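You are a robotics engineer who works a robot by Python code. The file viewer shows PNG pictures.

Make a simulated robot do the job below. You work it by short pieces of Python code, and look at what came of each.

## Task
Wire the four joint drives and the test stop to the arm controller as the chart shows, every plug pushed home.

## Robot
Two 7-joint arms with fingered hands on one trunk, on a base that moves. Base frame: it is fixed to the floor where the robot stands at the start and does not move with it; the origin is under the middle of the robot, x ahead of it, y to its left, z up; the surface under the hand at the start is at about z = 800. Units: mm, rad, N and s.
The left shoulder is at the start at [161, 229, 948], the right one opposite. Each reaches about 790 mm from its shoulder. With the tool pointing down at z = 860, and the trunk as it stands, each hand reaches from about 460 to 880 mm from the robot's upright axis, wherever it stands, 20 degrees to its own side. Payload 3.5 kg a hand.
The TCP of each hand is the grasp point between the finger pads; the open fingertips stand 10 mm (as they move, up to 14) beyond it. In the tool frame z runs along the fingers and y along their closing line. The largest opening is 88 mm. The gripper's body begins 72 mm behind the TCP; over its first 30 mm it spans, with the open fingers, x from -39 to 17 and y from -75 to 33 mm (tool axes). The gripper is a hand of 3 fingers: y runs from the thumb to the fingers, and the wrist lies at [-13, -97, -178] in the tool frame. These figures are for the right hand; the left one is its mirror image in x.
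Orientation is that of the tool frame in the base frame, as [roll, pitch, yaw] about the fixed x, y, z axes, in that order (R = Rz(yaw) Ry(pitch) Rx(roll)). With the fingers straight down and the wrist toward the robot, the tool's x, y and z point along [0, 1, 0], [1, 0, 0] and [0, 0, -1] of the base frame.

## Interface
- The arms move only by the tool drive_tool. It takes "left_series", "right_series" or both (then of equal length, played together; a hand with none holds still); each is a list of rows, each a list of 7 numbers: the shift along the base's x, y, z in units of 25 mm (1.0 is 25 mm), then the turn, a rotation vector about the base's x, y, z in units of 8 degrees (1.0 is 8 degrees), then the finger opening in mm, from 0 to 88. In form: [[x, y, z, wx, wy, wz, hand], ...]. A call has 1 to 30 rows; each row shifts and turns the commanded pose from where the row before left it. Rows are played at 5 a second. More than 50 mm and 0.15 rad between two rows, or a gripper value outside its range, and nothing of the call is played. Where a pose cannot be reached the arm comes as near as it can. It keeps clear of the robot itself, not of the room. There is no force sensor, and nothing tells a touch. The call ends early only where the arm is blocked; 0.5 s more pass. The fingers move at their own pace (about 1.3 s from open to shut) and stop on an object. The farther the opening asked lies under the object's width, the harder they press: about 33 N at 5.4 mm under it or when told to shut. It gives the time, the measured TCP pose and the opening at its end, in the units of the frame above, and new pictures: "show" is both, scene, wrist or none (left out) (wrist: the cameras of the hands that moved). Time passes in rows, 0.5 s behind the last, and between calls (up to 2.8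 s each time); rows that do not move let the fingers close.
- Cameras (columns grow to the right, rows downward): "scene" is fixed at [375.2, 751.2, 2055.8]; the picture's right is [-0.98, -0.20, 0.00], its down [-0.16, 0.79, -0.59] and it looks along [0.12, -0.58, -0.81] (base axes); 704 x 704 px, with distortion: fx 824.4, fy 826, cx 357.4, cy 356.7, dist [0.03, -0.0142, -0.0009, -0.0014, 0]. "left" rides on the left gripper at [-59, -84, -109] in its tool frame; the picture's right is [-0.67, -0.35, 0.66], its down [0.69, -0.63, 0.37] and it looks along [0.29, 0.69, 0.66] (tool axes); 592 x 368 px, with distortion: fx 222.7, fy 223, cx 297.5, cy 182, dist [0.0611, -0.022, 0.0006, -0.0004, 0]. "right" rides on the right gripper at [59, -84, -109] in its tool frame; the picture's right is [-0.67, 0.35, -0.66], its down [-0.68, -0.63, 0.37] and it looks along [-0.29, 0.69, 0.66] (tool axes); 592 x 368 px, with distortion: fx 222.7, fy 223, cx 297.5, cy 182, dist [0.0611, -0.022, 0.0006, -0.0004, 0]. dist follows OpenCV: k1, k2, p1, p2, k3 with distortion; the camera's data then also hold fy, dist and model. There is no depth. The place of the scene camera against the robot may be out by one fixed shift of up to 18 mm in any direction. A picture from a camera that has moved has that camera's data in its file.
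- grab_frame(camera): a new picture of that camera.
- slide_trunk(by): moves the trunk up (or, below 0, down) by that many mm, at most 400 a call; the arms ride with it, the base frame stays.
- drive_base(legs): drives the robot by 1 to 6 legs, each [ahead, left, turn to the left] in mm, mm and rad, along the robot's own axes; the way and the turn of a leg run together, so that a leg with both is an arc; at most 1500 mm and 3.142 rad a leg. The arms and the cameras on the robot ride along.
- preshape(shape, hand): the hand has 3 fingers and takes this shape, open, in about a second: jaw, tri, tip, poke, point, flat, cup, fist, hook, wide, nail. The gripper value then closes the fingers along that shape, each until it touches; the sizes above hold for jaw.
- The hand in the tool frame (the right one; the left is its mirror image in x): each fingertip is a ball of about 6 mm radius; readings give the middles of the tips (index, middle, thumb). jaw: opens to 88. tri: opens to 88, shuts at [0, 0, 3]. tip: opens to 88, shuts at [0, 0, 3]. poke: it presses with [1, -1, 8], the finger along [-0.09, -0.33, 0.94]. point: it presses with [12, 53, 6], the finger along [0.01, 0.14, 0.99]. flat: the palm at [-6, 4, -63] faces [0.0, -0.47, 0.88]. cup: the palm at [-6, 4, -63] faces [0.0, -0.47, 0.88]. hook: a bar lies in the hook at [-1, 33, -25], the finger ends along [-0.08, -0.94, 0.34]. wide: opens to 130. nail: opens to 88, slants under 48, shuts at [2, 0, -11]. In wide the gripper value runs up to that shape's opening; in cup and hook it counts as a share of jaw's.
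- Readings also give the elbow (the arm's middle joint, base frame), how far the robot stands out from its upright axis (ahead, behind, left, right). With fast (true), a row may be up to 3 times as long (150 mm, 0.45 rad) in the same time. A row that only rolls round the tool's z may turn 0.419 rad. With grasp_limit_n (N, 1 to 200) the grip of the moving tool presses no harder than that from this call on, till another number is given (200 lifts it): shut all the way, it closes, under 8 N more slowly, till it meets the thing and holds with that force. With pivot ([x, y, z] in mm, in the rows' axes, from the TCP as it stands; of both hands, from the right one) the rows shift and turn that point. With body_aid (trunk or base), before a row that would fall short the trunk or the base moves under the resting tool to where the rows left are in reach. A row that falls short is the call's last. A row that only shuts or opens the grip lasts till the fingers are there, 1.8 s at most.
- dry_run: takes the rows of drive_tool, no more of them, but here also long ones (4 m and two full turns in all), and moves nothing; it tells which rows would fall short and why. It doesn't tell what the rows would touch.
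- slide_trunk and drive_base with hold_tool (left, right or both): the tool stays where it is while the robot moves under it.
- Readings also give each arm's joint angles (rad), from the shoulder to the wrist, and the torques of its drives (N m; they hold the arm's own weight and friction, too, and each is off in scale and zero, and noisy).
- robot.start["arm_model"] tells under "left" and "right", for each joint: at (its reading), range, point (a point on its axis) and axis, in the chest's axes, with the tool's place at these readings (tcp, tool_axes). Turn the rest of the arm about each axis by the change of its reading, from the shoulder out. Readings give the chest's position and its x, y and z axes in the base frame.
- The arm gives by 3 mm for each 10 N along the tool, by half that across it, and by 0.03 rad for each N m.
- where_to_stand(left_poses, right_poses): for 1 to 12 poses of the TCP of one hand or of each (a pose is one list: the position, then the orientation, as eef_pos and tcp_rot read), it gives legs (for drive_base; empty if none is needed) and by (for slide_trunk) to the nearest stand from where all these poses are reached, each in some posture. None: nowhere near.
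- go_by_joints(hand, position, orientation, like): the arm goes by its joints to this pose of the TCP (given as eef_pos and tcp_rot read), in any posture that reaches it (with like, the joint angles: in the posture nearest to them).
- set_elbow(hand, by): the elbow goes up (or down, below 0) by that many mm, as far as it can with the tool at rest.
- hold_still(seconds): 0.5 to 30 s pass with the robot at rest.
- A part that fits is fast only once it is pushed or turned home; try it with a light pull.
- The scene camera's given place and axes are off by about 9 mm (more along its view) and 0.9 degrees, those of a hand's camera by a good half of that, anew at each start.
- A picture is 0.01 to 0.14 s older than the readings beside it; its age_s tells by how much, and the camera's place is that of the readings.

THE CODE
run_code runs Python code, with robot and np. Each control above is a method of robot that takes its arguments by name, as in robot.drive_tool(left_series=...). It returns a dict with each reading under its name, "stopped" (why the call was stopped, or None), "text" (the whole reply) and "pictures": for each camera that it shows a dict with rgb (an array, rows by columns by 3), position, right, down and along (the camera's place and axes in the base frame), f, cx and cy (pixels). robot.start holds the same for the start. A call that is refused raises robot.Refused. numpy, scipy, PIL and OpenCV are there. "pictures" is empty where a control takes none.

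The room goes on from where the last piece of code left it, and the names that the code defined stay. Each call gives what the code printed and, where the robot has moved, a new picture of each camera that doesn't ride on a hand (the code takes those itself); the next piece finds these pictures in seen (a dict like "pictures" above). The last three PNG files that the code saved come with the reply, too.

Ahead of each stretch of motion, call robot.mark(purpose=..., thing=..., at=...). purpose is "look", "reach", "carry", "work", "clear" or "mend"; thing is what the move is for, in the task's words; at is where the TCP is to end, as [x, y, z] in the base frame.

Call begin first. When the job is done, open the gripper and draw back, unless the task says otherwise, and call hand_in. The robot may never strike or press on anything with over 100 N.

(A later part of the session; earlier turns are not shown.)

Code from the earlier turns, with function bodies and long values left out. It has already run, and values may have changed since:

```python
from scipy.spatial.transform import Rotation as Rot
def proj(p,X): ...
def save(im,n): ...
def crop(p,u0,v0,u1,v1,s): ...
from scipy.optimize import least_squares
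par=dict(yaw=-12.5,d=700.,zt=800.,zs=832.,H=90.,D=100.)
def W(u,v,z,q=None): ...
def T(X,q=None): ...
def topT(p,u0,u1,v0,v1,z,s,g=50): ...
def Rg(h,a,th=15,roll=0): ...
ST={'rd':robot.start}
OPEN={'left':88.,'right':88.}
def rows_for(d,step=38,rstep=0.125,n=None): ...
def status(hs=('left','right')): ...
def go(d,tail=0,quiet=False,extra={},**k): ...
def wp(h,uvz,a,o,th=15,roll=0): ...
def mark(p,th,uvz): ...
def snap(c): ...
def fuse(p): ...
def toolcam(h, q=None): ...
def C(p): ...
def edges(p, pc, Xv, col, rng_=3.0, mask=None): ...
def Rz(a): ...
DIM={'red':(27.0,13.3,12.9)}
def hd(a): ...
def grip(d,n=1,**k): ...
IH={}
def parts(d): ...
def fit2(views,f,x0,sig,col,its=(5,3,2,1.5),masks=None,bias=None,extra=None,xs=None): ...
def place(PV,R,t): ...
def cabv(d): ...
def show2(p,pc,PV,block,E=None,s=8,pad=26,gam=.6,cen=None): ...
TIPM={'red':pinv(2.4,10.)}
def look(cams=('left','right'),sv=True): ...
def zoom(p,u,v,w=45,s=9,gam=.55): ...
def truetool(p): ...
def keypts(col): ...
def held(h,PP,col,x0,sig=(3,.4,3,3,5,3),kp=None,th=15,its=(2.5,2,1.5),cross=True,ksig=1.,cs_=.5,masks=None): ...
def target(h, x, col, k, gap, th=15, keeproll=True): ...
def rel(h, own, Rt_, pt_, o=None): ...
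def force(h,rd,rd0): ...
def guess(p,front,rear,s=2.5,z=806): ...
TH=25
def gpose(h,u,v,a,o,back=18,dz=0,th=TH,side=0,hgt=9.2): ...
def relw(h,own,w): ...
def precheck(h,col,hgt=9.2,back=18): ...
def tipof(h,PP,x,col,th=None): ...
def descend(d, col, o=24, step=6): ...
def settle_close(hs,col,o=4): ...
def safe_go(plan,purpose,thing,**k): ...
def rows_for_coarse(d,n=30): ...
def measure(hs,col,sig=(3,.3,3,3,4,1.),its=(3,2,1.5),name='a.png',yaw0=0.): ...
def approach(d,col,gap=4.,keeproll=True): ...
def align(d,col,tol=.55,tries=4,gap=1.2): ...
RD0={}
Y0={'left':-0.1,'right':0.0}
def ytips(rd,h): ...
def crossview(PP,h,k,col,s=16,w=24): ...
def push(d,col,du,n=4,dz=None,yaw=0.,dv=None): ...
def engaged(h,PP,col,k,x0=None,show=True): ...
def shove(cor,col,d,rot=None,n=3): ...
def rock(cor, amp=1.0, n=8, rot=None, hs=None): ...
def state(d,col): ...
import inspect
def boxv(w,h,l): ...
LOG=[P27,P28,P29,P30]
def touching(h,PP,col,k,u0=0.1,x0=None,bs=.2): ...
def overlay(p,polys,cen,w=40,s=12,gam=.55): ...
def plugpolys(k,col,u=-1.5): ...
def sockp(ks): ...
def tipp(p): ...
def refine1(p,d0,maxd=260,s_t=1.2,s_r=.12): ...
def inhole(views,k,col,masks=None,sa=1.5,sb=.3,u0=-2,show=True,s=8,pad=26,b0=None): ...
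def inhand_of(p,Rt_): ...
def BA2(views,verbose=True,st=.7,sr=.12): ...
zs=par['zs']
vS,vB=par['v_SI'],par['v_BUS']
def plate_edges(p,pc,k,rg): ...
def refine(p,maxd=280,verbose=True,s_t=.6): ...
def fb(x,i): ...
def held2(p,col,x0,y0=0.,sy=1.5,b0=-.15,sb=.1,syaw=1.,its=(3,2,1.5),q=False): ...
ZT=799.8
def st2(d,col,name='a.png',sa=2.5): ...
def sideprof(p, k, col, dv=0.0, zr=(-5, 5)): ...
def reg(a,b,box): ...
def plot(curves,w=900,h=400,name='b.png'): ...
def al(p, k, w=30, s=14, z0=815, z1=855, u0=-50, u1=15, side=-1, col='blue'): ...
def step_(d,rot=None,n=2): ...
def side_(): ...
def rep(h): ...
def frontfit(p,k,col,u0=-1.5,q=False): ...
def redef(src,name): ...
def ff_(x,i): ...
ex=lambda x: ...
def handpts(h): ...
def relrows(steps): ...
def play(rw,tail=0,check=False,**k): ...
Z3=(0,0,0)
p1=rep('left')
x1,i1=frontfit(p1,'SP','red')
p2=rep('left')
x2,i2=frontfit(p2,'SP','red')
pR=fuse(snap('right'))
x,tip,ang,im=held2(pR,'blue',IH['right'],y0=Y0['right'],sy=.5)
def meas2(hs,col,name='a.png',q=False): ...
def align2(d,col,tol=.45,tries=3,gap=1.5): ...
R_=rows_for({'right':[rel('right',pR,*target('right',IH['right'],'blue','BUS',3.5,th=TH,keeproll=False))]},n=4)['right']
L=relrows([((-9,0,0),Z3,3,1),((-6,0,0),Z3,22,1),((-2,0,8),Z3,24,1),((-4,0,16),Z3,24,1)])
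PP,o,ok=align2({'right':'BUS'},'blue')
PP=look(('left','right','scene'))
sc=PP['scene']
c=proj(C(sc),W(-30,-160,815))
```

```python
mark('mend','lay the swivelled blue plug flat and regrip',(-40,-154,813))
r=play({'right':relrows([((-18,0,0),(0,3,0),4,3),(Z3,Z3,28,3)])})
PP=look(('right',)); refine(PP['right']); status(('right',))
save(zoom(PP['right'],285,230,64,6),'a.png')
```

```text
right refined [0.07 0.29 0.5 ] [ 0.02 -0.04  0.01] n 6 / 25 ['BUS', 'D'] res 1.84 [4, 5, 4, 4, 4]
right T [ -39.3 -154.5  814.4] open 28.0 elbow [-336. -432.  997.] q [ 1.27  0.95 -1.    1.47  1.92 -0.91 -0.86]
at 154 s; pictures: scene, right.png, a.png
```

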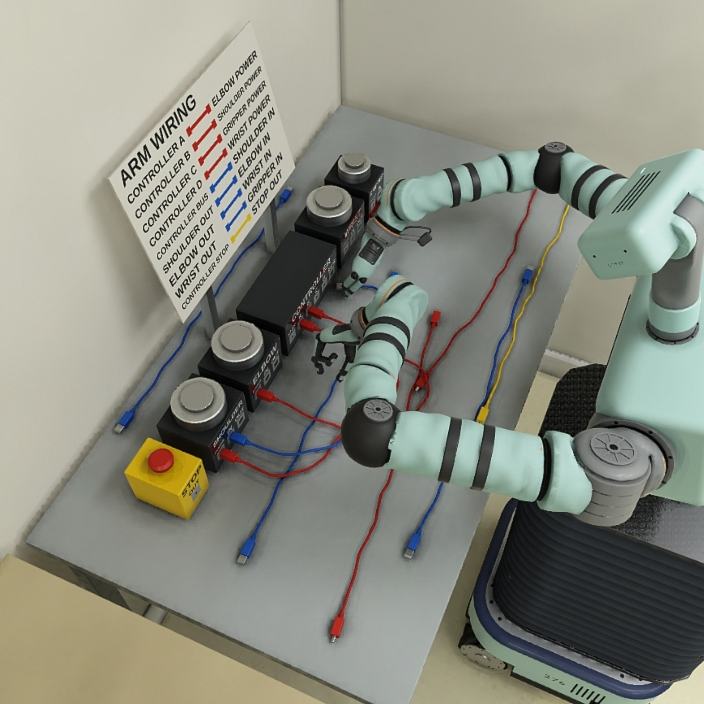

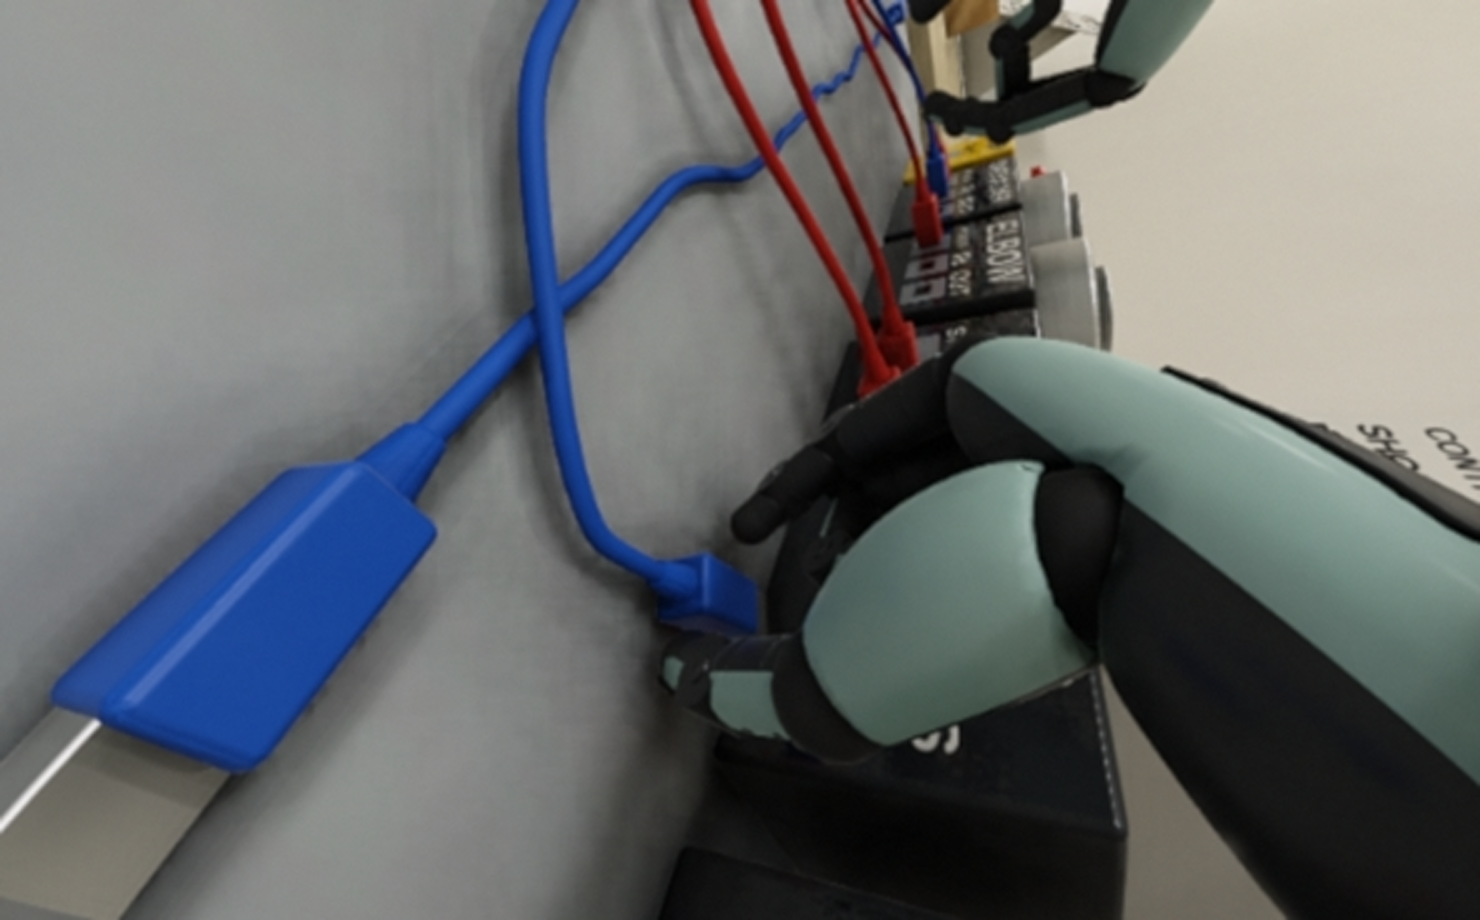

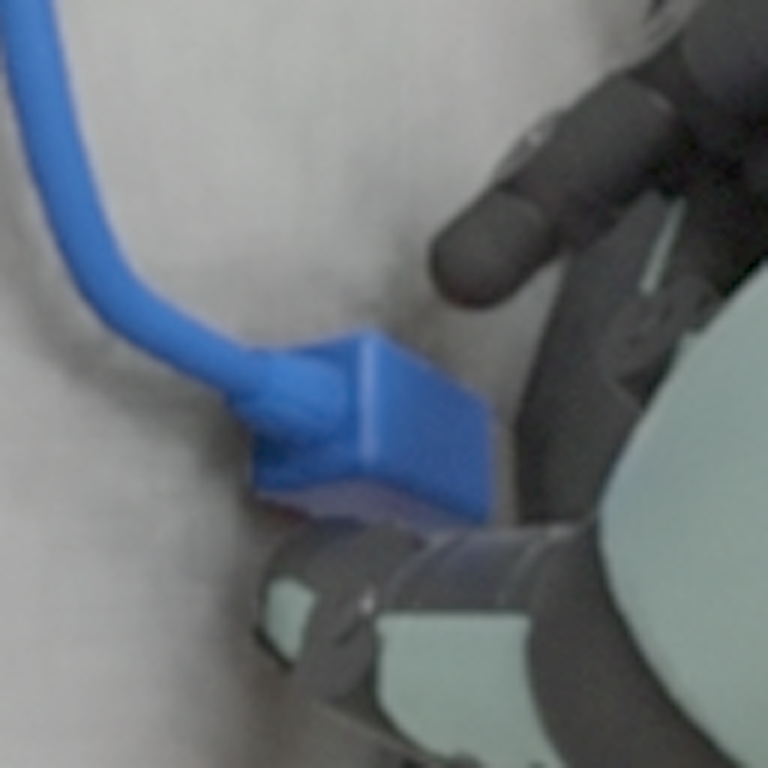

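```python
def refine(p,maxd=280,verbose=True,s_t=.6):
    p.pop('d',None); p.pop('E',None); o=[refine1(p,s*1.8*p[a],maxd,s_t,.1) for a,s in (('down',0),('down',1),('down',-1),('right',1),('right',-1))]; o=[x for x in o if x and len(x[2])>=20 and x[4]<.45]
    if not o:
        if verbose: print(p['cam'],'no plates')
        return None
    sc,d,E,n,res=max(o,key=lambda x:x[0]); p['d']=d; p['E']=E
    if verbose or res>.28: print(p['cam'],'refined',(T(d[:3]+W(0,0,0))).round(2),d[3:].round(2),'n',len(E),'/',n,sorted({e[3] for e in E}),'res',res.round(2),[round(x[0]) for x in o])
    return d
p=PP['right']; refine(p); g=guess(p,(752,622),(690,592),z=807); print(g)
def lying(p,col,g,mask=None,zs_=.5,tilt=(3,4),its=(5,3,2,1.5),extra=None):
    d=DIM[col]
    def f(x,i):
        R=Rz(x[2]+par['yaw'])@Rot.from_euler('xy',x[4:6],degrees=True).as_matrix(); t=W(x[0],x[1],ZT+d[2]/2+x[3])
        return C(p),place(parts(d),R,t),place([cabv(d),TIPM[col]],R,t)
    x,E,e,sd=fit2([p],f,[*g[:3],0,0,0],[6,6,10,zs_,*tilt],col,its=its,masks=[mask],extra=extra)
    print(col,'lying',x.round(2),'sd',sd.round(2),'res',round(e,2),len(E[0]),'max u',max(T(X)[0] for X in f(x,0)[2][1]).round(1)); return x,show2(p,*f(x,0),E[0],s=8,pad=26)
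x,im=lying(p,'blue',(g[0]-3,g[1]-3,g[2]),mask=lambda x:x[1]<243.5); XF=x; save(im,'a.png')
```

```text
right no plates
(np.float64(-11.195241761022771), np.float64(-147.09186974408706), np.float64(24.34691488871307))
blue lying [ -23.54 -150.76   26.07    0.18   -6.75    1.52] sd [1.46 0.84 1.09 0.49 2.06 2.62] res 0.32 32 max u -10.0
at 154 s; pictures: a.png
```

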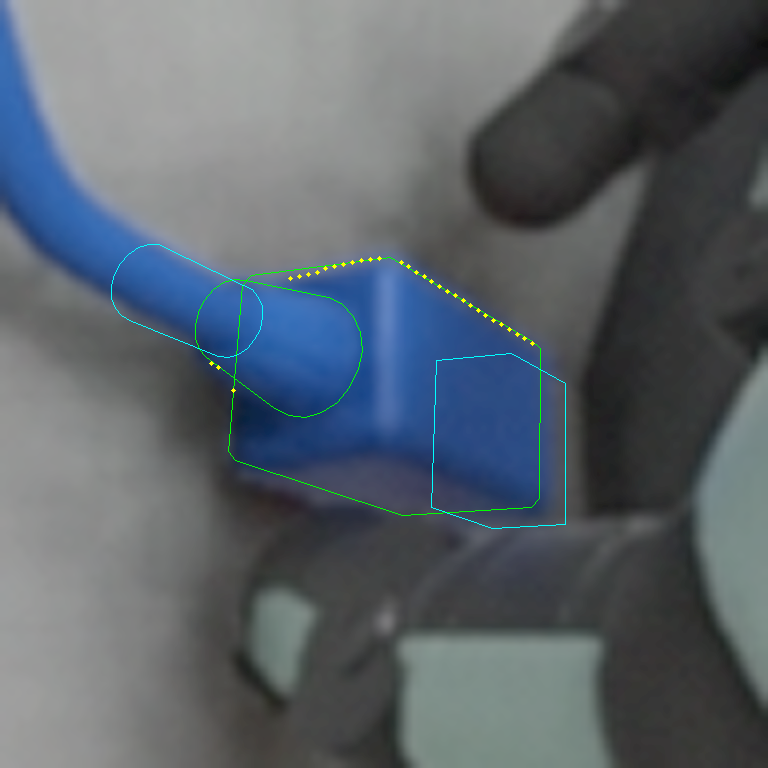

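```python
def kpfit(p,col,kp,g,zs_=.5,tilt=(4,4)):
    K=keypts(col); d=DIM[col]; pc=C(p); x0=np.array([*g[:3],0,0,0])
    def pose_(x): return Rz(x[2]+par['yaw'])@Rot.from_euler('xy',x[4:6],degrees=True).as_matrix(),W(x[0],x[1],ZT+d[2]/2+x[3])
    def r(x):
        R,t=pose_(x); return np.r_[np.concatenate([proj(pc,R@np.array(K[k])+t)-uv for k,uv in kp.items()])/.5,(x-x0)/[8,8,15,zs_,*tilt]]
    s=least_squares(r,x0); R,t=pose_(s.x); print('kp',s.x.round(2),'res',(s.fun[:2*len(kp)]*.5).round(1),'max u',max(T(X)[0] for X in TIPM[col]@R.T+t).round(1))
    return s.x,show2(p,pc,place(parts(d),R,t),place([cabv(d),TIPM[col]],R,t))
kp={k:(np.array(v)+.5)/6-.5+[221,166] for k,v in dict(rtl=(372,332),rtr=(368,468),ftl=(491,404),ftr=(489,519),rbr=(257,491)).items()}
x,im=kpfit(p,'blue',kp,XF); XF=x; save(im,'a.png')
```

```text
kp [ -21.11 -150.04   25.06    0.21   -9.31   -1.04] res [-0.1  0.7  0.2  0.2 -0.5 -0.2  0.4  0.2 -0.1 -0.9] max u -7.5
at 154 s; pictures: a.png
```

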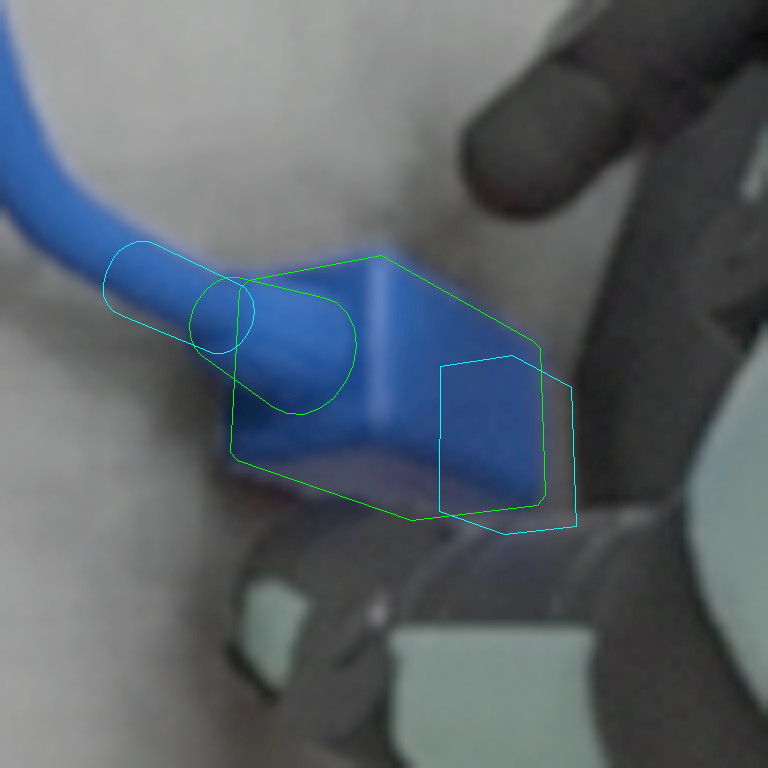

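```python
go({'right':[relw('right',p,gpose('right',XF[0]-.5,XF[1]-.5,24,24,hgt=11.7,back=17.5))]},step=6,rstep=.1)
p=fuse(snap('right')); refine(p,verbose=False)
x,im=held('right',{'right':p},'blue',[17.5,0,-4.3,-7,0,0],sig=(4,4,.8,5,4,5),th=TH,cross=False,its=(4,3,2,1.5))
save(im,'a.png'); print(ST['rd']['right_fingertips'])
```

```text
right T [ -38.9 -155.9  810.2] open 24.0 elbow [-319. -399.  988.] q [ 1.3   0.82 -0.91  1.17  2.3  -1.35 -1.35]
  err right [-2.8  1.  -1.4] [0.4 0.1 0. ]
right held [ 16.11  -0.82  -3.72 -10.23   0.49   0.6    0.     0.     0.     0.08  -0.25] sd [0.95 0.72 0.66 1.64 0.84 0.86] res 0.17 [51] | tip [ -12.37 -146.49  806.62] rpy [-9.9  0.4 24.6]
[[0.0, 18.4, 4.2], [-7.8, -3.9, -39.7], [0.2, -19.5, 1.6]]
at 156 s; pictures: scene, a.png
```

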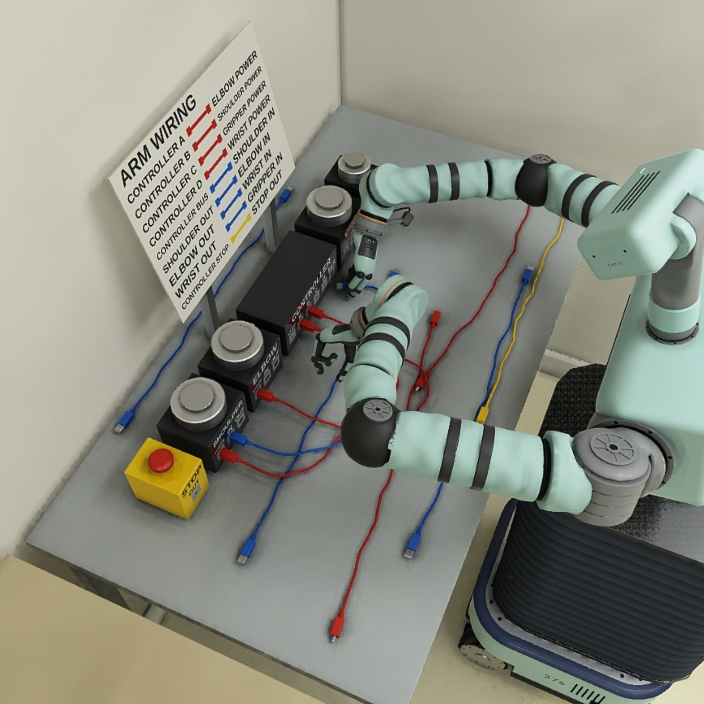

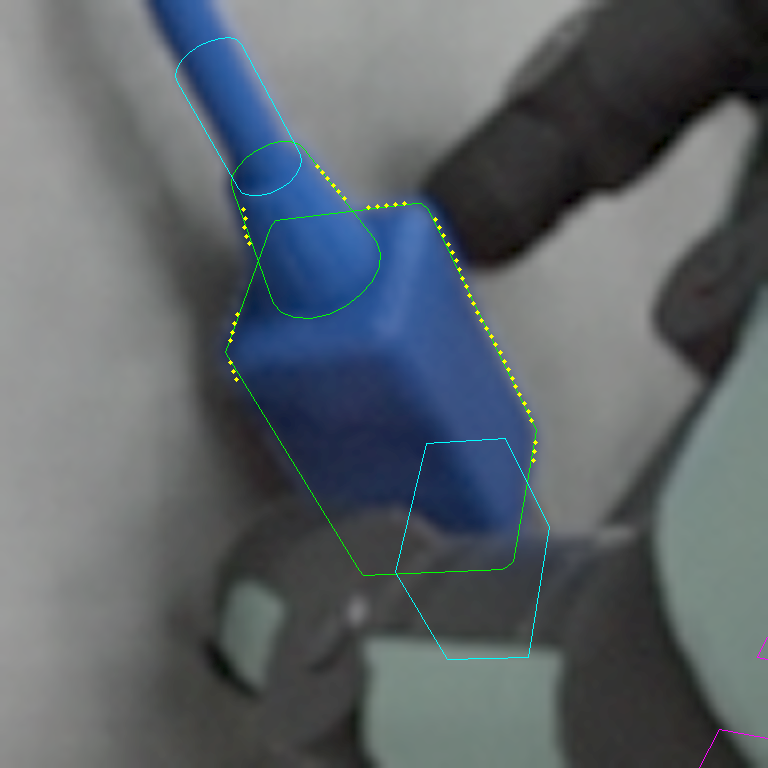

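```python
a=np.radians(24)
play({'right':relrows([((-.6,-.8,1.3),(-5*np.cos(a),-5*np.sin(a),0),20,1)])})
grip({'right':2},grasp_limit_n=18)
p=fuse(snap('right')); refine(p,verbose=False); x,tip,ang,im0=held2(p,'blue',[15.5,.3,-3.5,-4,0,0],y0=Y0['right'],sy=.6,syaw=2); IH['right']=x[:6]
save(im0,'a.png')
```

```text
right 7.8 [[1.0, 8.8, 2.9], [-6.5, -3.6, -44.0], [0.4, -10.7, 2.4]] [ -39.9 -156.7  811.3]
right held [16.24  0.14 -4.62 -3.19  0.28  0.68 -0.08] sd [0.6  0.69 0.64 1.58 1.56 1.56 0.09] res 0.16 46 | tip [ -13.25 -147.34  807.24] rpy [-7.9  0.2 24.6]
at 158 s; pictures: scene, a.png
```

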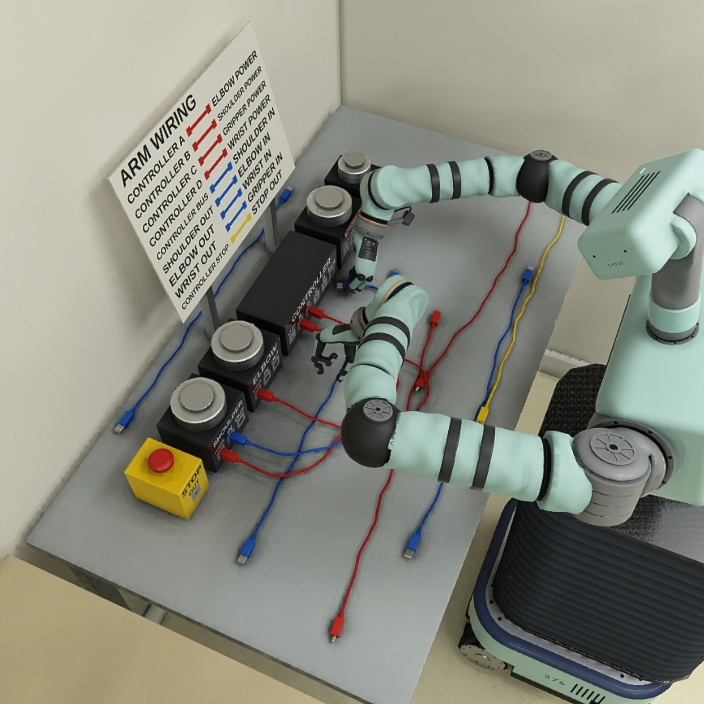

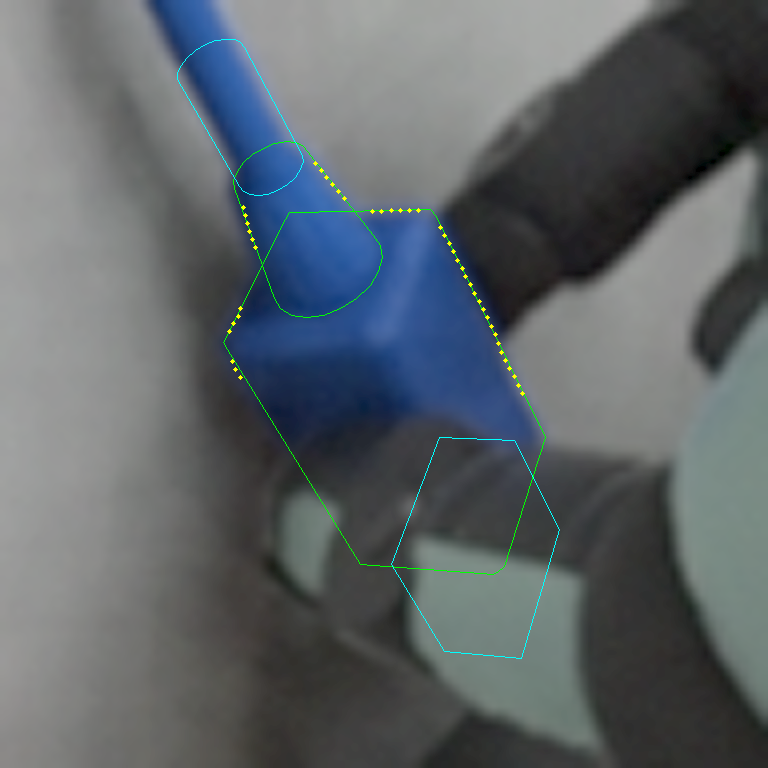

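```python
def align2(d,col,tol=.45,tries=3,gap=1.5):
    for i in range(tries+1):
        old={h:IH[h].copy() for h in d}; PP,o=meas2(tuple(d),col,q=True); cor={}; bad=False
        for h,k in d.items():
            tip,ang=o[h]; e=np.array([-gap-tip[0],par['v_'+k]-tip[1],par['zs']-tip[2]]); ft=ST['rd'][h+'_fingertips']
            print('   ',h,k,'to go',e.round(2),'rpy',ang.round(1),'in hand',IH[h].round(1),'plates',len(PP[h].get('E',[])),'tips',ft[0],ft[2])
            if np.abs(IH[h]-old[h])[:3].max()>3.5 or np.abs(IH[h]-old[h])[3:].max()>7 or np.hypot(e[1],e[2])>6 or abs(ang[1])>6 or not PP[h].get('E'): bad=True
            if np.hypot(e[1],e[2])>tol:
                c=np.sign(e)*np.maximum(abs(e)-.3,abs(e)*.7); c[0]=max(e[0]-.5,0) if e[0]>-.6 else e[0]; cor[h]=c
        if bad: print('    FIT JUMPED - stop'); return PP,o,False
        if not cor or i==tries: LOG.append(PP); return PP,o,not cor
        r=play({h:relrows([(c,Z3,OPEN[h],2 if np.linalg.norm(c)>2.5 else 1)]) for h,c in cor.items()},tail=1)
mark('carry','blue cable to CONTROLLER BUS',(-32,vB,zs+4))
R1,t1=target('right',IH['right'],'blue','BUS',4.0,th=TH,keeproll=False)
go({'right':[wp('right',(-41,-158,826),hd(15),2,TH,roll=-1),rel('right',p,R1,t1)]},step=9,rstep=.08,tail=1)
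PP,o,ok=align2({'right':'BUS'},'blue'); print(ok)
```

```text
right T [ -30.7 -154.1  839.7] open 7.4 elbow [-335. -429. 1008.] q [ 1.32  0.96 -1.    1.45  1.97 -0.95 -0.85]
  err right [ 2.3 -0.7  0.6] [ 0.1  0.1 -0. ]
    right BUS to go [ 2.15  0.31 -0.68] rpy [-0.8 -2.4 -0.3] in hand [16.3  0.1 -4.  -4.1 -2.2  0.5] plates 90 tips [1.0, 8.8, 2.9] [-0.5, -12.0, 2.2]
    right BUS to go [ 0.11 -0.78 -1.49] rpy [-1.  -3.9 -0.3] in hand [16.5  0.2 -3.6 -4.2 -3.8  0.5] plates 93 tips [1.0, 8.8, 2.9] [-0.5, -12.0, 2.2]
    right BUS to go [ 1.31 -0.25  1.87] rpy [ 0.2 -0.4 -0.7] in hand [15.3  0.1 -4.9 -3.  -0.3 -0. ] plates 82 tips [1.0, 8.8, 2.9] [1.7, -11.1, 1.5]
    right BUS to go [-0.47 -0.22 -2.32] rpy [-1.5 -5.4 -0.3] in hand [16.7  0.2 -3.4 -4.8 -5.3  0.6] plates 101 tips [-0.2, 9.0, 3.6] [0.1, -10.9, 2.2]
False
at 166 s; pictures: scene, a.png
```

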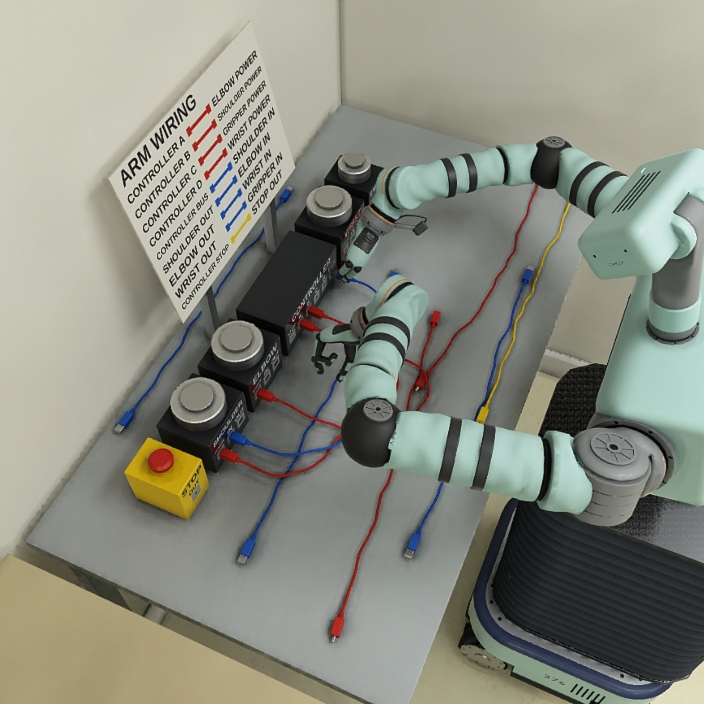

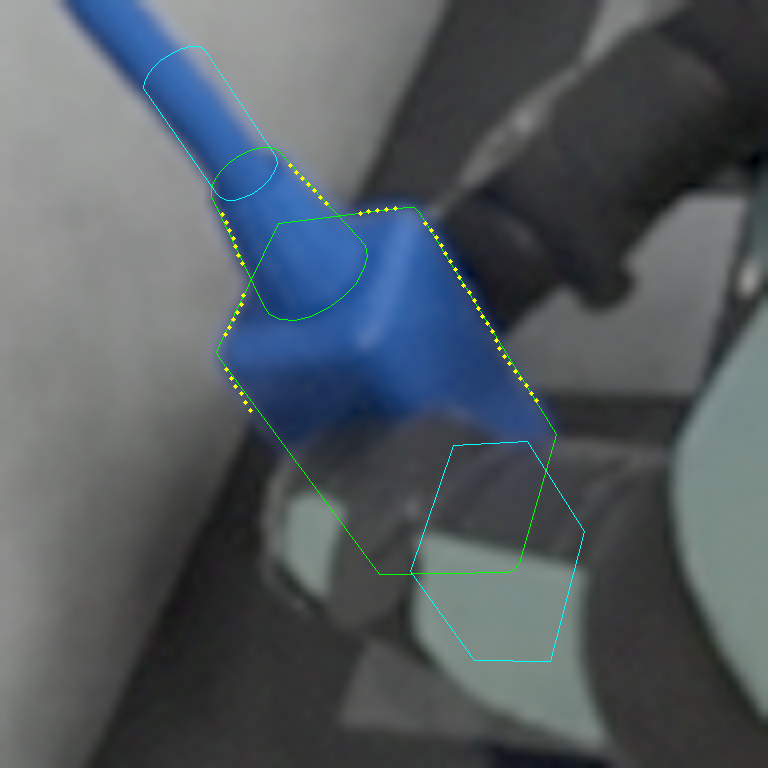

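```python
pa=PP['right']; pb=fuse(snap('right')); refine(pb)
for p in (pa,pb):
    x,tip,ang,im=held2(p,'blue',IH['right'],y0=Y0['right'],sy=.45); x,tip,ang,im2=held2(p,'blue',IH['right'],y0=Y0['right'],sy=.45,syaw=10)
print(ST['rd']['text'][:60], force('right',ST['rd'],RD0['right']))
pl_=fuse(snap('left')); sc=fuse(snap('scene')); c=proj(C(sc),W(-50,-160,830))
save(np.hstack([zoom(pb,255,200,96,4),zoom(sc,c[0],c[1],32,12,.8)]),'a.png'); save(crop(pb,0,0,592,368,2.5),'right.png')
```

```text
right refined [ 0.07 -0.02 -0.12] [0.09 0.   0.  ] n 102 / 114 ['A', 'B', 'BUS', 'C', 'D', 'WP'] res 0.16 [80, 80, 80, 80, 80]
right held [16.7   0.14 -3.31 -5.29 -5.55  0.42 -0.05] sd [0.46 0.49 0.49 1.66 1.08 0.93 0.08] res 0.24 54 | tip [  -1.01 -155.12  837.55] rpy [-2.  -5.6 -0.5]
right held [16.36  0.91 -4.17 -5.16 -2.6   3.13 -0.05] sd [0.53 0.77 0.8  1.58 2.33 2.15 0.08] res 0.22 54 | tip [  -1.3  -153.7   836.15] rpy [-1.9 -2.9  2.3]
right held [15.98 -0.   -3.98 -4.18 -4.16  0.26 -0.02] sd [0.46 0.48 0.48 1.62 1.05 0.93 0.08] res 0.26 57 | tip [  -1.72 -155.28  836.5 ] rpy [-0.9 -4.2 -0.6]
right held [15.82  0.44 -4.4  -4.01 -2.77  1.65 -0.03] sd [0.53 0.79 0.79 1.61 2.36 2.26 0.08] res 0.24 55 | tip [  -1.86 -154.52  835.83] rpy [-0.7 -2.9  0.8]
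clock: 165.7
left_eef_pos: [578.0, -62.0, 856.9]
left_tcp_ro [ 0.5  0.7 -0.2]
at 172 s; pictures: a.png, right.png
```

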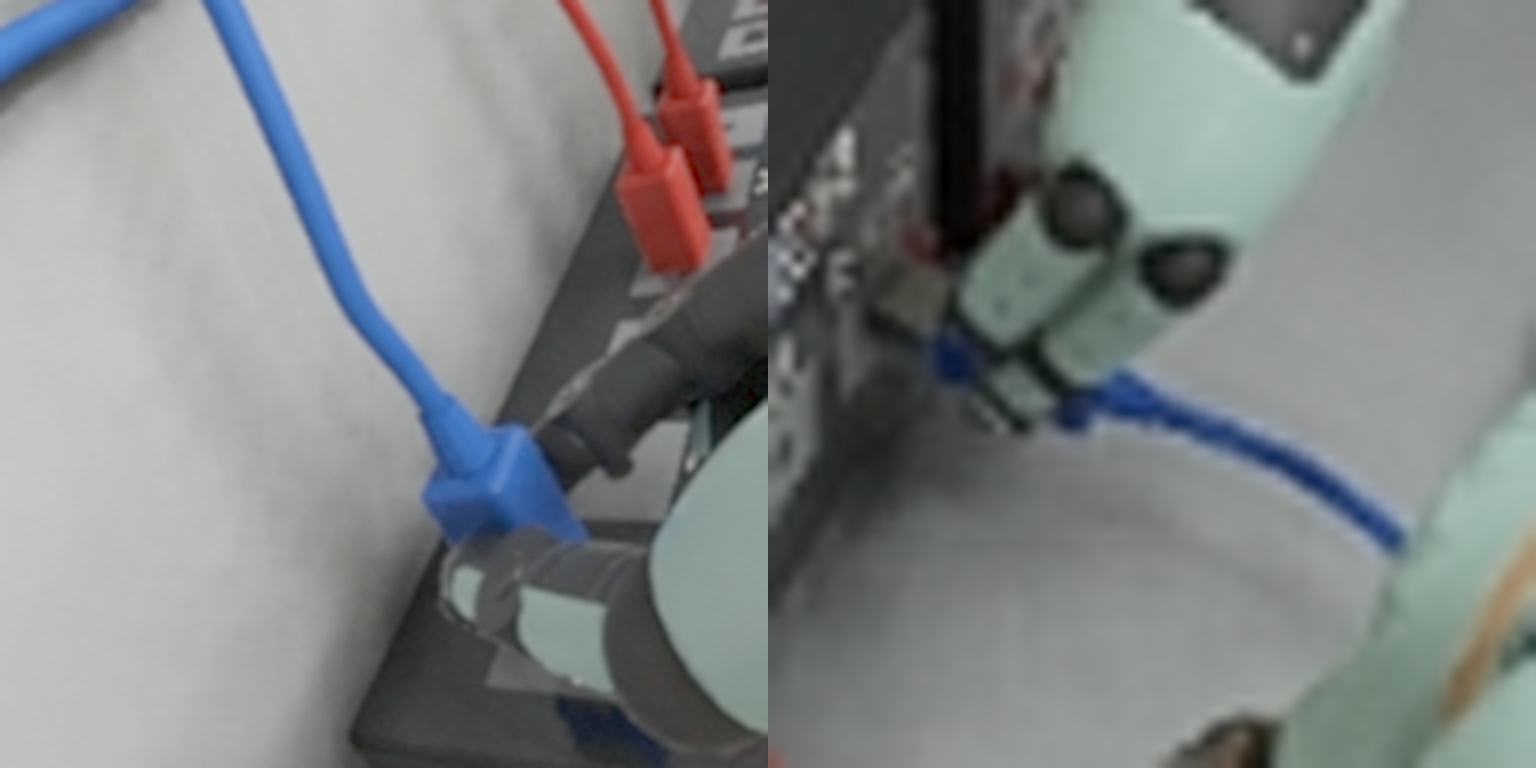

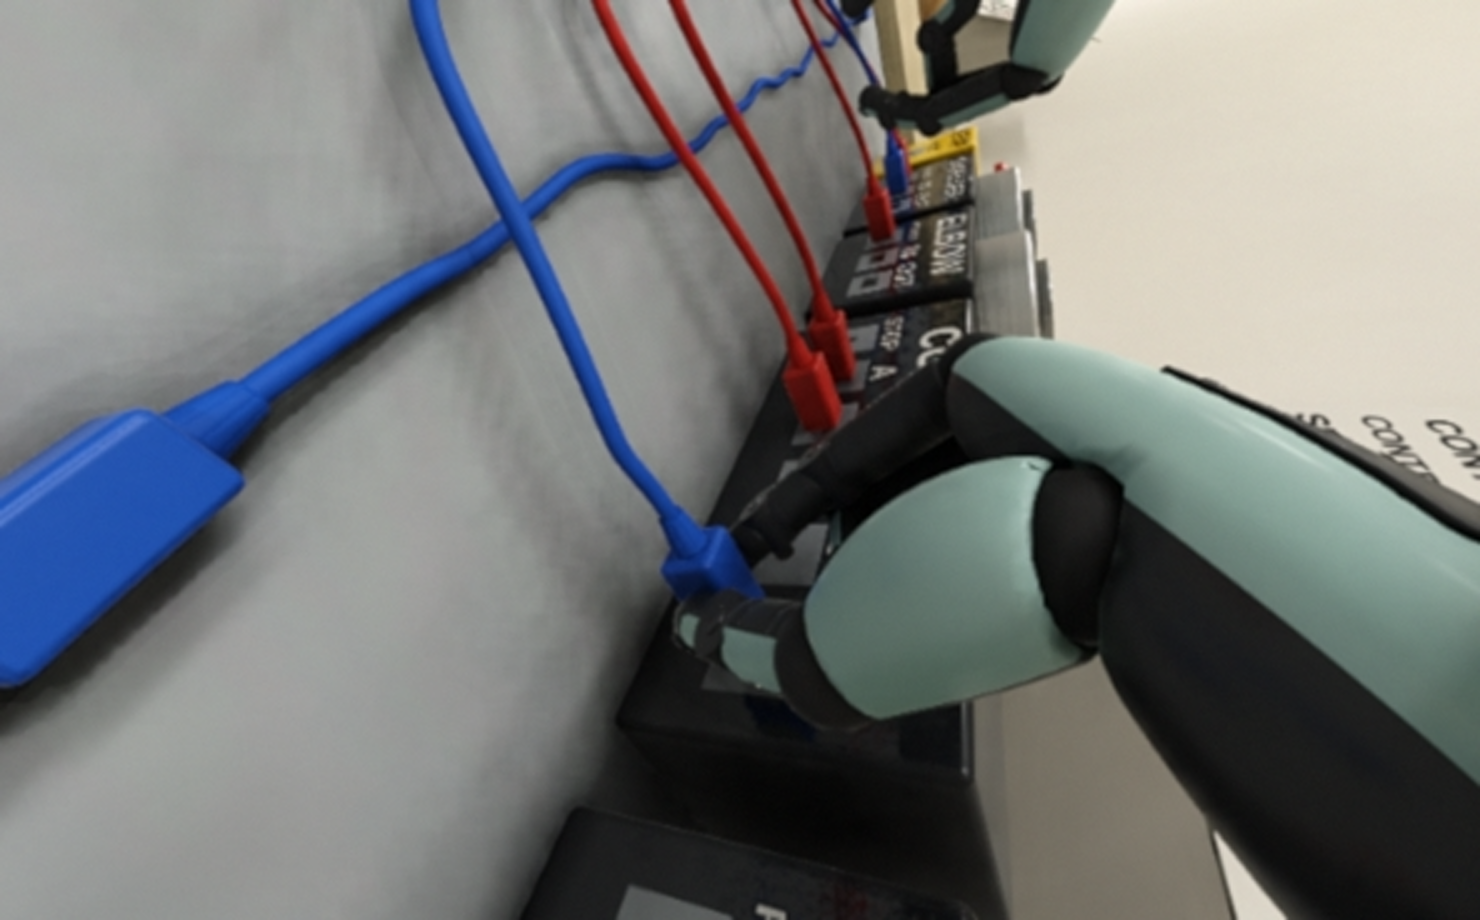

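```python
def feed(h,first=(0,0,0),gap=1.5,depth=3.5,amp=1.0):
    s=1 if h=='right' else -1; e=np.array([0,s*.75,-.66])*amp; f=np.array(first,float); o=OPEN[h]; u=np.array([1.,0,0])
    return relrows([(f+u*(gap-.5),Z3,o,1),(u*1.2+e,Z3,o,2),(u*(depth-.7)*.5-2*e,Z3,o,2),(u*(depth-.7)*.5+e,Z3,o,2)])
RD0['right']=ST['rd']; mark('work','push blue plug into CONTROLLER BUS',(-24,vB,zs+4))
play({'right':feed('right',(0,-.4,-1.1),gap=1.5,depth=4.5)})
p=fuse(snap('right')); refine(p,verbose=False); print(force('right',ST['rd'],RD0['right']),ST['rd']['right_fingertips'],T(truetool(p)[1]))
x,tip,ang,im=held2(p,'blue',IH['right'],y0=Y0['right'],sy=.6,syaw=4); save(im,'a.png')
```

```text
[ 4.6 -3.   0.8] [[0.7, 9.3, 4.4], [-7.1, -2.6, -48.8], [0.1, -10.9, 2.2]] [ -25.21 -155.63  839.04]
right held [15.41  0.48 -4.35 -3.64 -1.58  2.68 -0.07] sd [0.6  0.77 0.76 1.58 2.06 1.95 0.08] res 0.26 54 | tip [   2.2  -154.63  835.07] rpy [-0.2 -1.7  2. ]
at 174 s; pictures: scene, a.png
```

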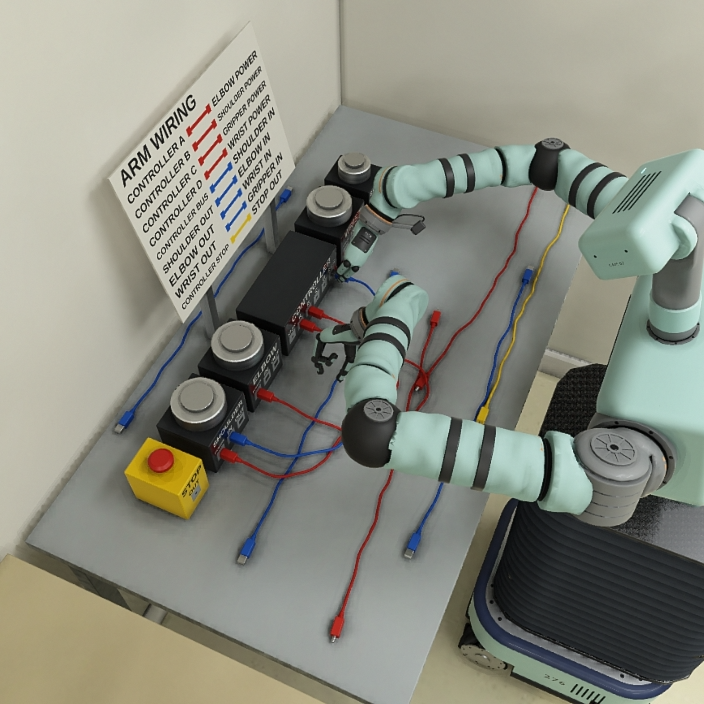

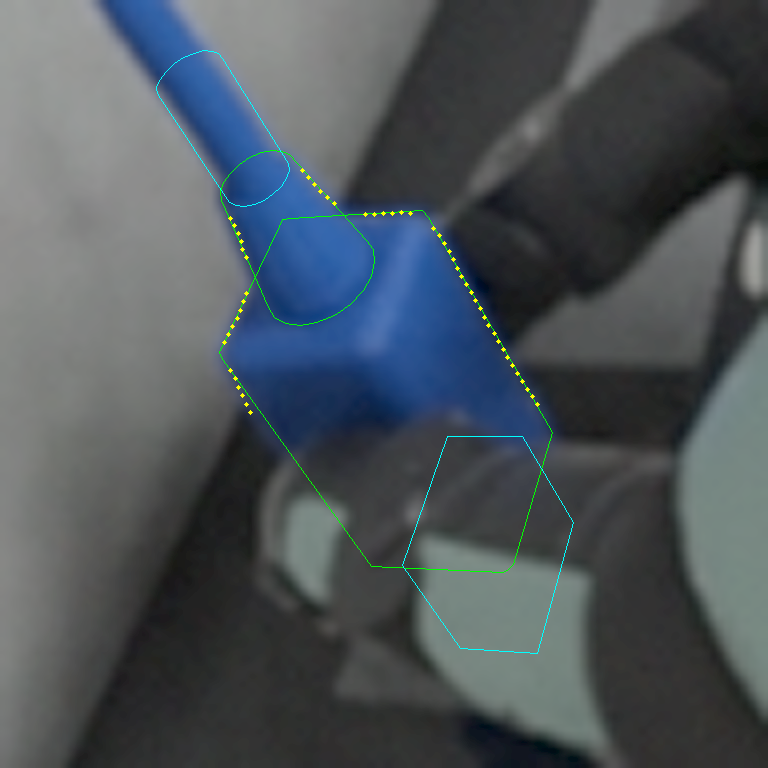

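```python
IH['right']=x[:6]
rock({'right':(11,.6,-.2)},amp=.9,n=8,rot={'right':(0,0,1.5)})
s=st2({'right':'BUS'},'blue')
```

```text
BUS in hole: face u -3.08 +-0.66 vz [-0.05  0.07] rpy [0.5 1.3 0.4] bias [0.06] res 0.22 [57]
     right F [11.2 -2.6 -0.6] tcp [ -15.4 -154.1  839.5] in hand [12.3 -1.6 -4.1 -2.6  1.  -0.5] y -1.5 tips [0.7, 9.3, 4.4] [1.4, -11.2, 2.2]
at 176 s; pictures: scene, a.png
```

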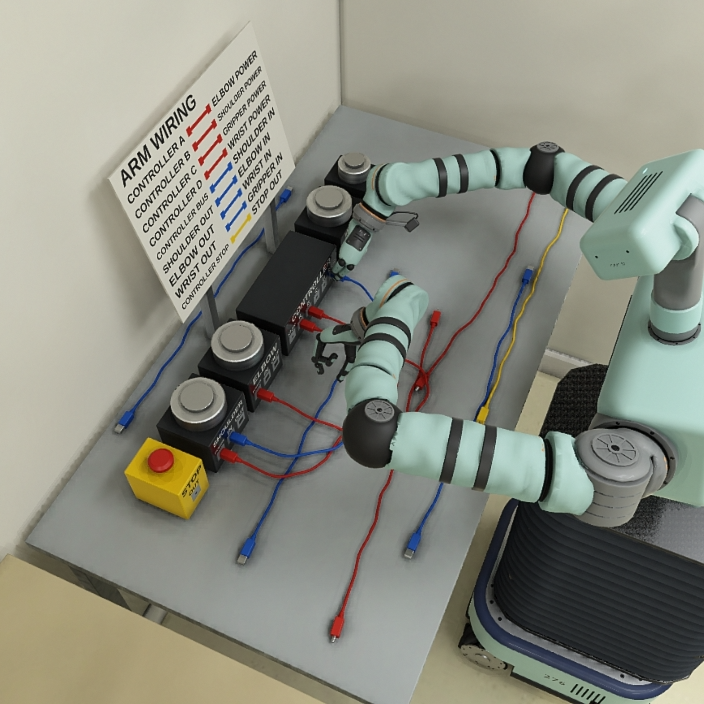

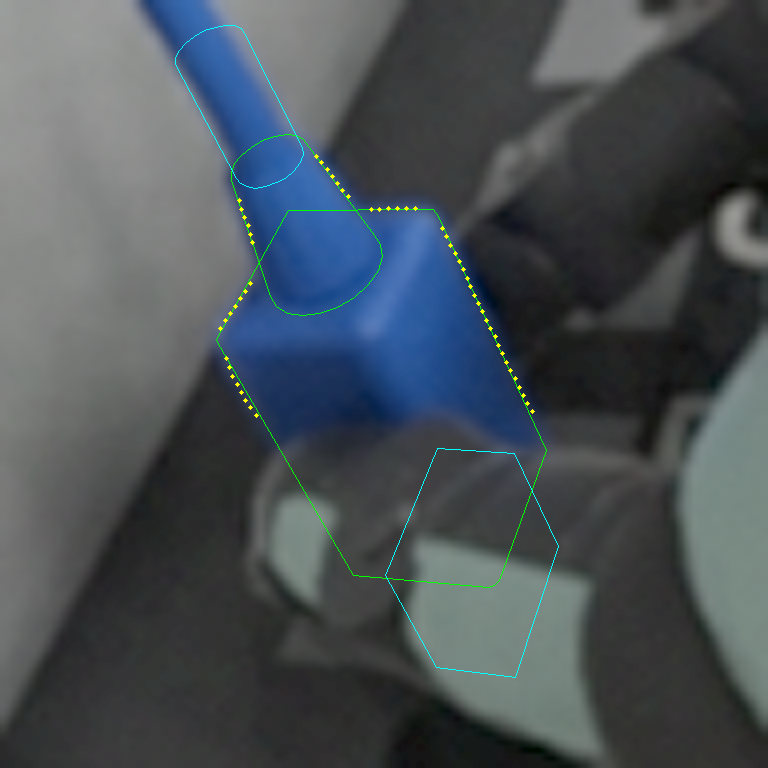

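```python
def hand_rpy(p):
    R,t=truetool(p); return Rot.from_matrix(Rz(-par['yaw'])@R@Rg(p['cam'],[1,0,0],TH).T).as_rotvec(degrees=True)
def to_neck(d,s,extra=None):
    # s: result of st2; unload, open, slide back behind the shoulders
    rw={}
    for h,k in d.items():
        x,F,ih=s[h]; p=LOG[-1][h]; t=T(truetool(p)[1]); lag=np.array([.33*F[0],0,-.1*F[0]]); goal=np.array([x[0]-27.1-9.5,par['v_'+k],par['zs']+2.4]); w=-hand_rpy(p); w[1]*=.5
        un=np.array([-.42*F[0],0,0]); rest=goal-(t+lag+un)
        rw[h]=relrows([(un,Z3,OPEN[h],1),(Z3,Z3,20,1),(rest*[.15,.3,.3],w*.3,20,1),(rest*[.85,.7,.7],w*.7,20,3)])
    return play({**rw,**(extra or {})})
def press(d,col,end=-25.,extra=None,name='a.png'):
    rw={}; cols=col if isinstance(col,dict) else {h:col for h in d}
    for h,k in d.items():
        p=fuse(snap(h)); refine(p,verbose=False); t=T(truetool(p)[1]); e=np.array([0,par['v_'+k]-t[1],par['zs']+2.2-t[2]]); print('   ',h,'at',t.round(1),'off',e.round(1)); RD0[h]=ST['rd']
        if np.abs(e).max()>5 or t[0]>-35: print('    NOT AT THE NECK'); return None
        e=np.sign(e)*np.clip(abs(e)-.3,0,None); rw[h]=relrows([(e,Z3,3,1),(Z3,Z3,3,2),((end-t[0],0,-.5),Z3,3,5)])
    play({**rw,**(extra or {})}); ims=[]; out={}
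    for h,k in d.items():
        p=rep(h); x,im=frontfit(p,k,cols[h]); ims.append(im); out[h]=x[0]; LOG.append({h:p})
    save(np.hstack(ims),name); return out
mark('work','press blue plug home in CONTROLLER BUS',(-32,vB,zs+2.5))
to_neck({'right':'BUS'},s); o=press({'right':'BUS'},'blue')
```

```text
right at [ -39.9 -157.4  838.5] off [ 0.   2.2 -1.2]
   F [32.1 -0.8  0.2] tcp [ -34.2 -154.4  838.3] [1.8, 6.5, 1.9] [2.4, -8.7, 0.5] 7.2
BUS in hole: face u -1.50 +-4.00 vz [0. 0.] rpy [0. 0. 0.] bias [-0.05] res nan [0]
at 180 s; pictures: scene, a.png
```

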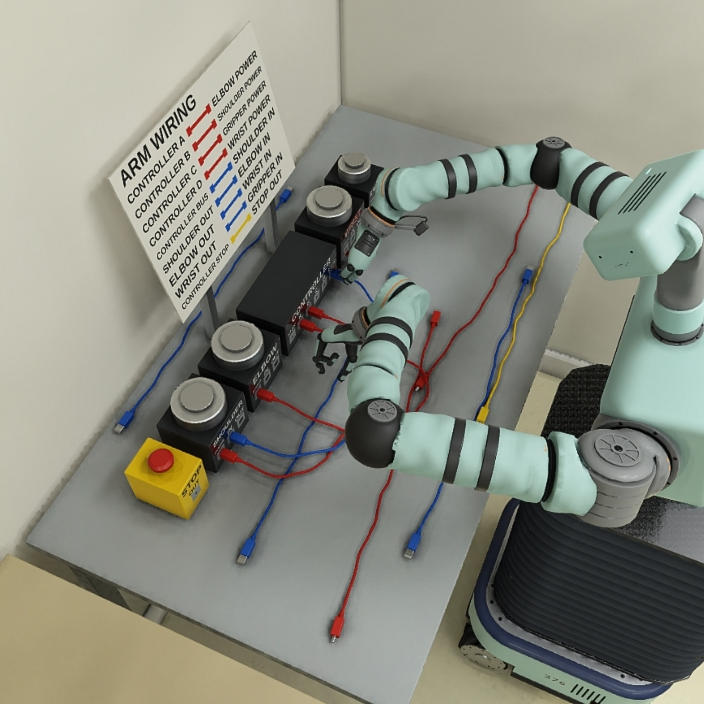

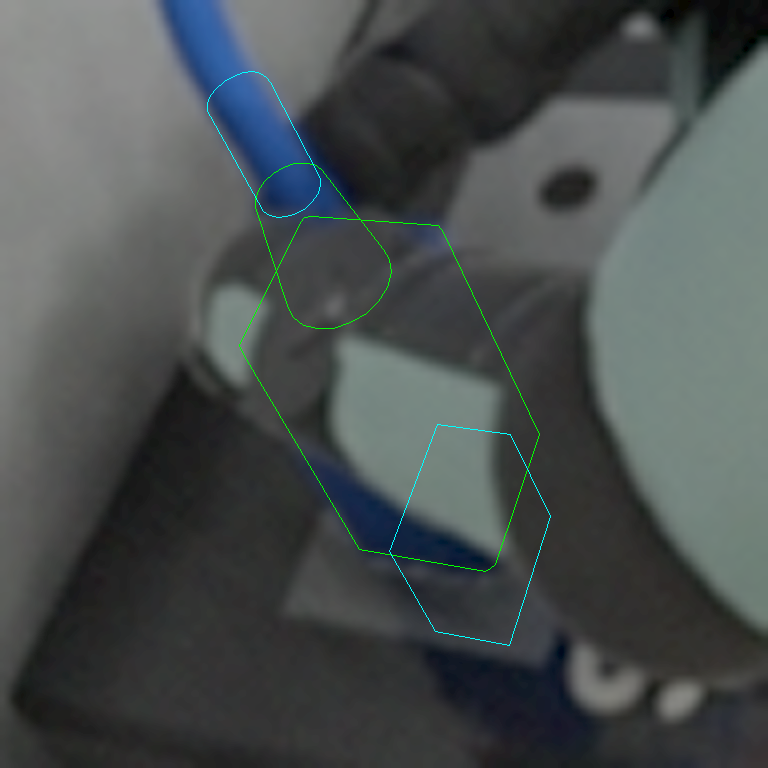

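```python
ETH=[33]
redef(inspect.getsource(edges).replace("a<33 or","a<ETH[0] or").replace("a-b<22","a-b<ETH[0]*.66"),'edges')
def frontfit(p,k,col,u0=-1.2):
    pc=C(p); h=p['cam']; c=proj(pc,W(-3,par['v_'+k],par['zs'])); t=np.array(p['rd'][h+'_fingertips'][2]); uv=proj(toolcam(h),t)
    m=lambda x: x[1]>uv[1]+13 and np.linalg.norm(x-c)<22
    ETH[0]=14
    try: x,im,_=inhole([p],k,col,[m],u0=u0,sa=.7,sb=.08,b0=-.05)
    finally: ETH[0]=33
    return x,im
p=LOG[-1]['right']; x,im=frontfit(p,'BUS','blue'); save(im,'a.png'); save(crop(p,0,0,592,368,2.5),'right.png')
sc=fuse(snap('scene')); save(topT(C(sc),-330,30,-560,460,803,1.5),'top.png')
```

```text
BUS in hole: face u -1.01 +-0.82 vz [-0.05 -0.06] rpy [-0.1 -0.4  0.4] bias [-0.05] res 0.42 [12]
at 180 s; pictures: a.png, right.png, top.png
```

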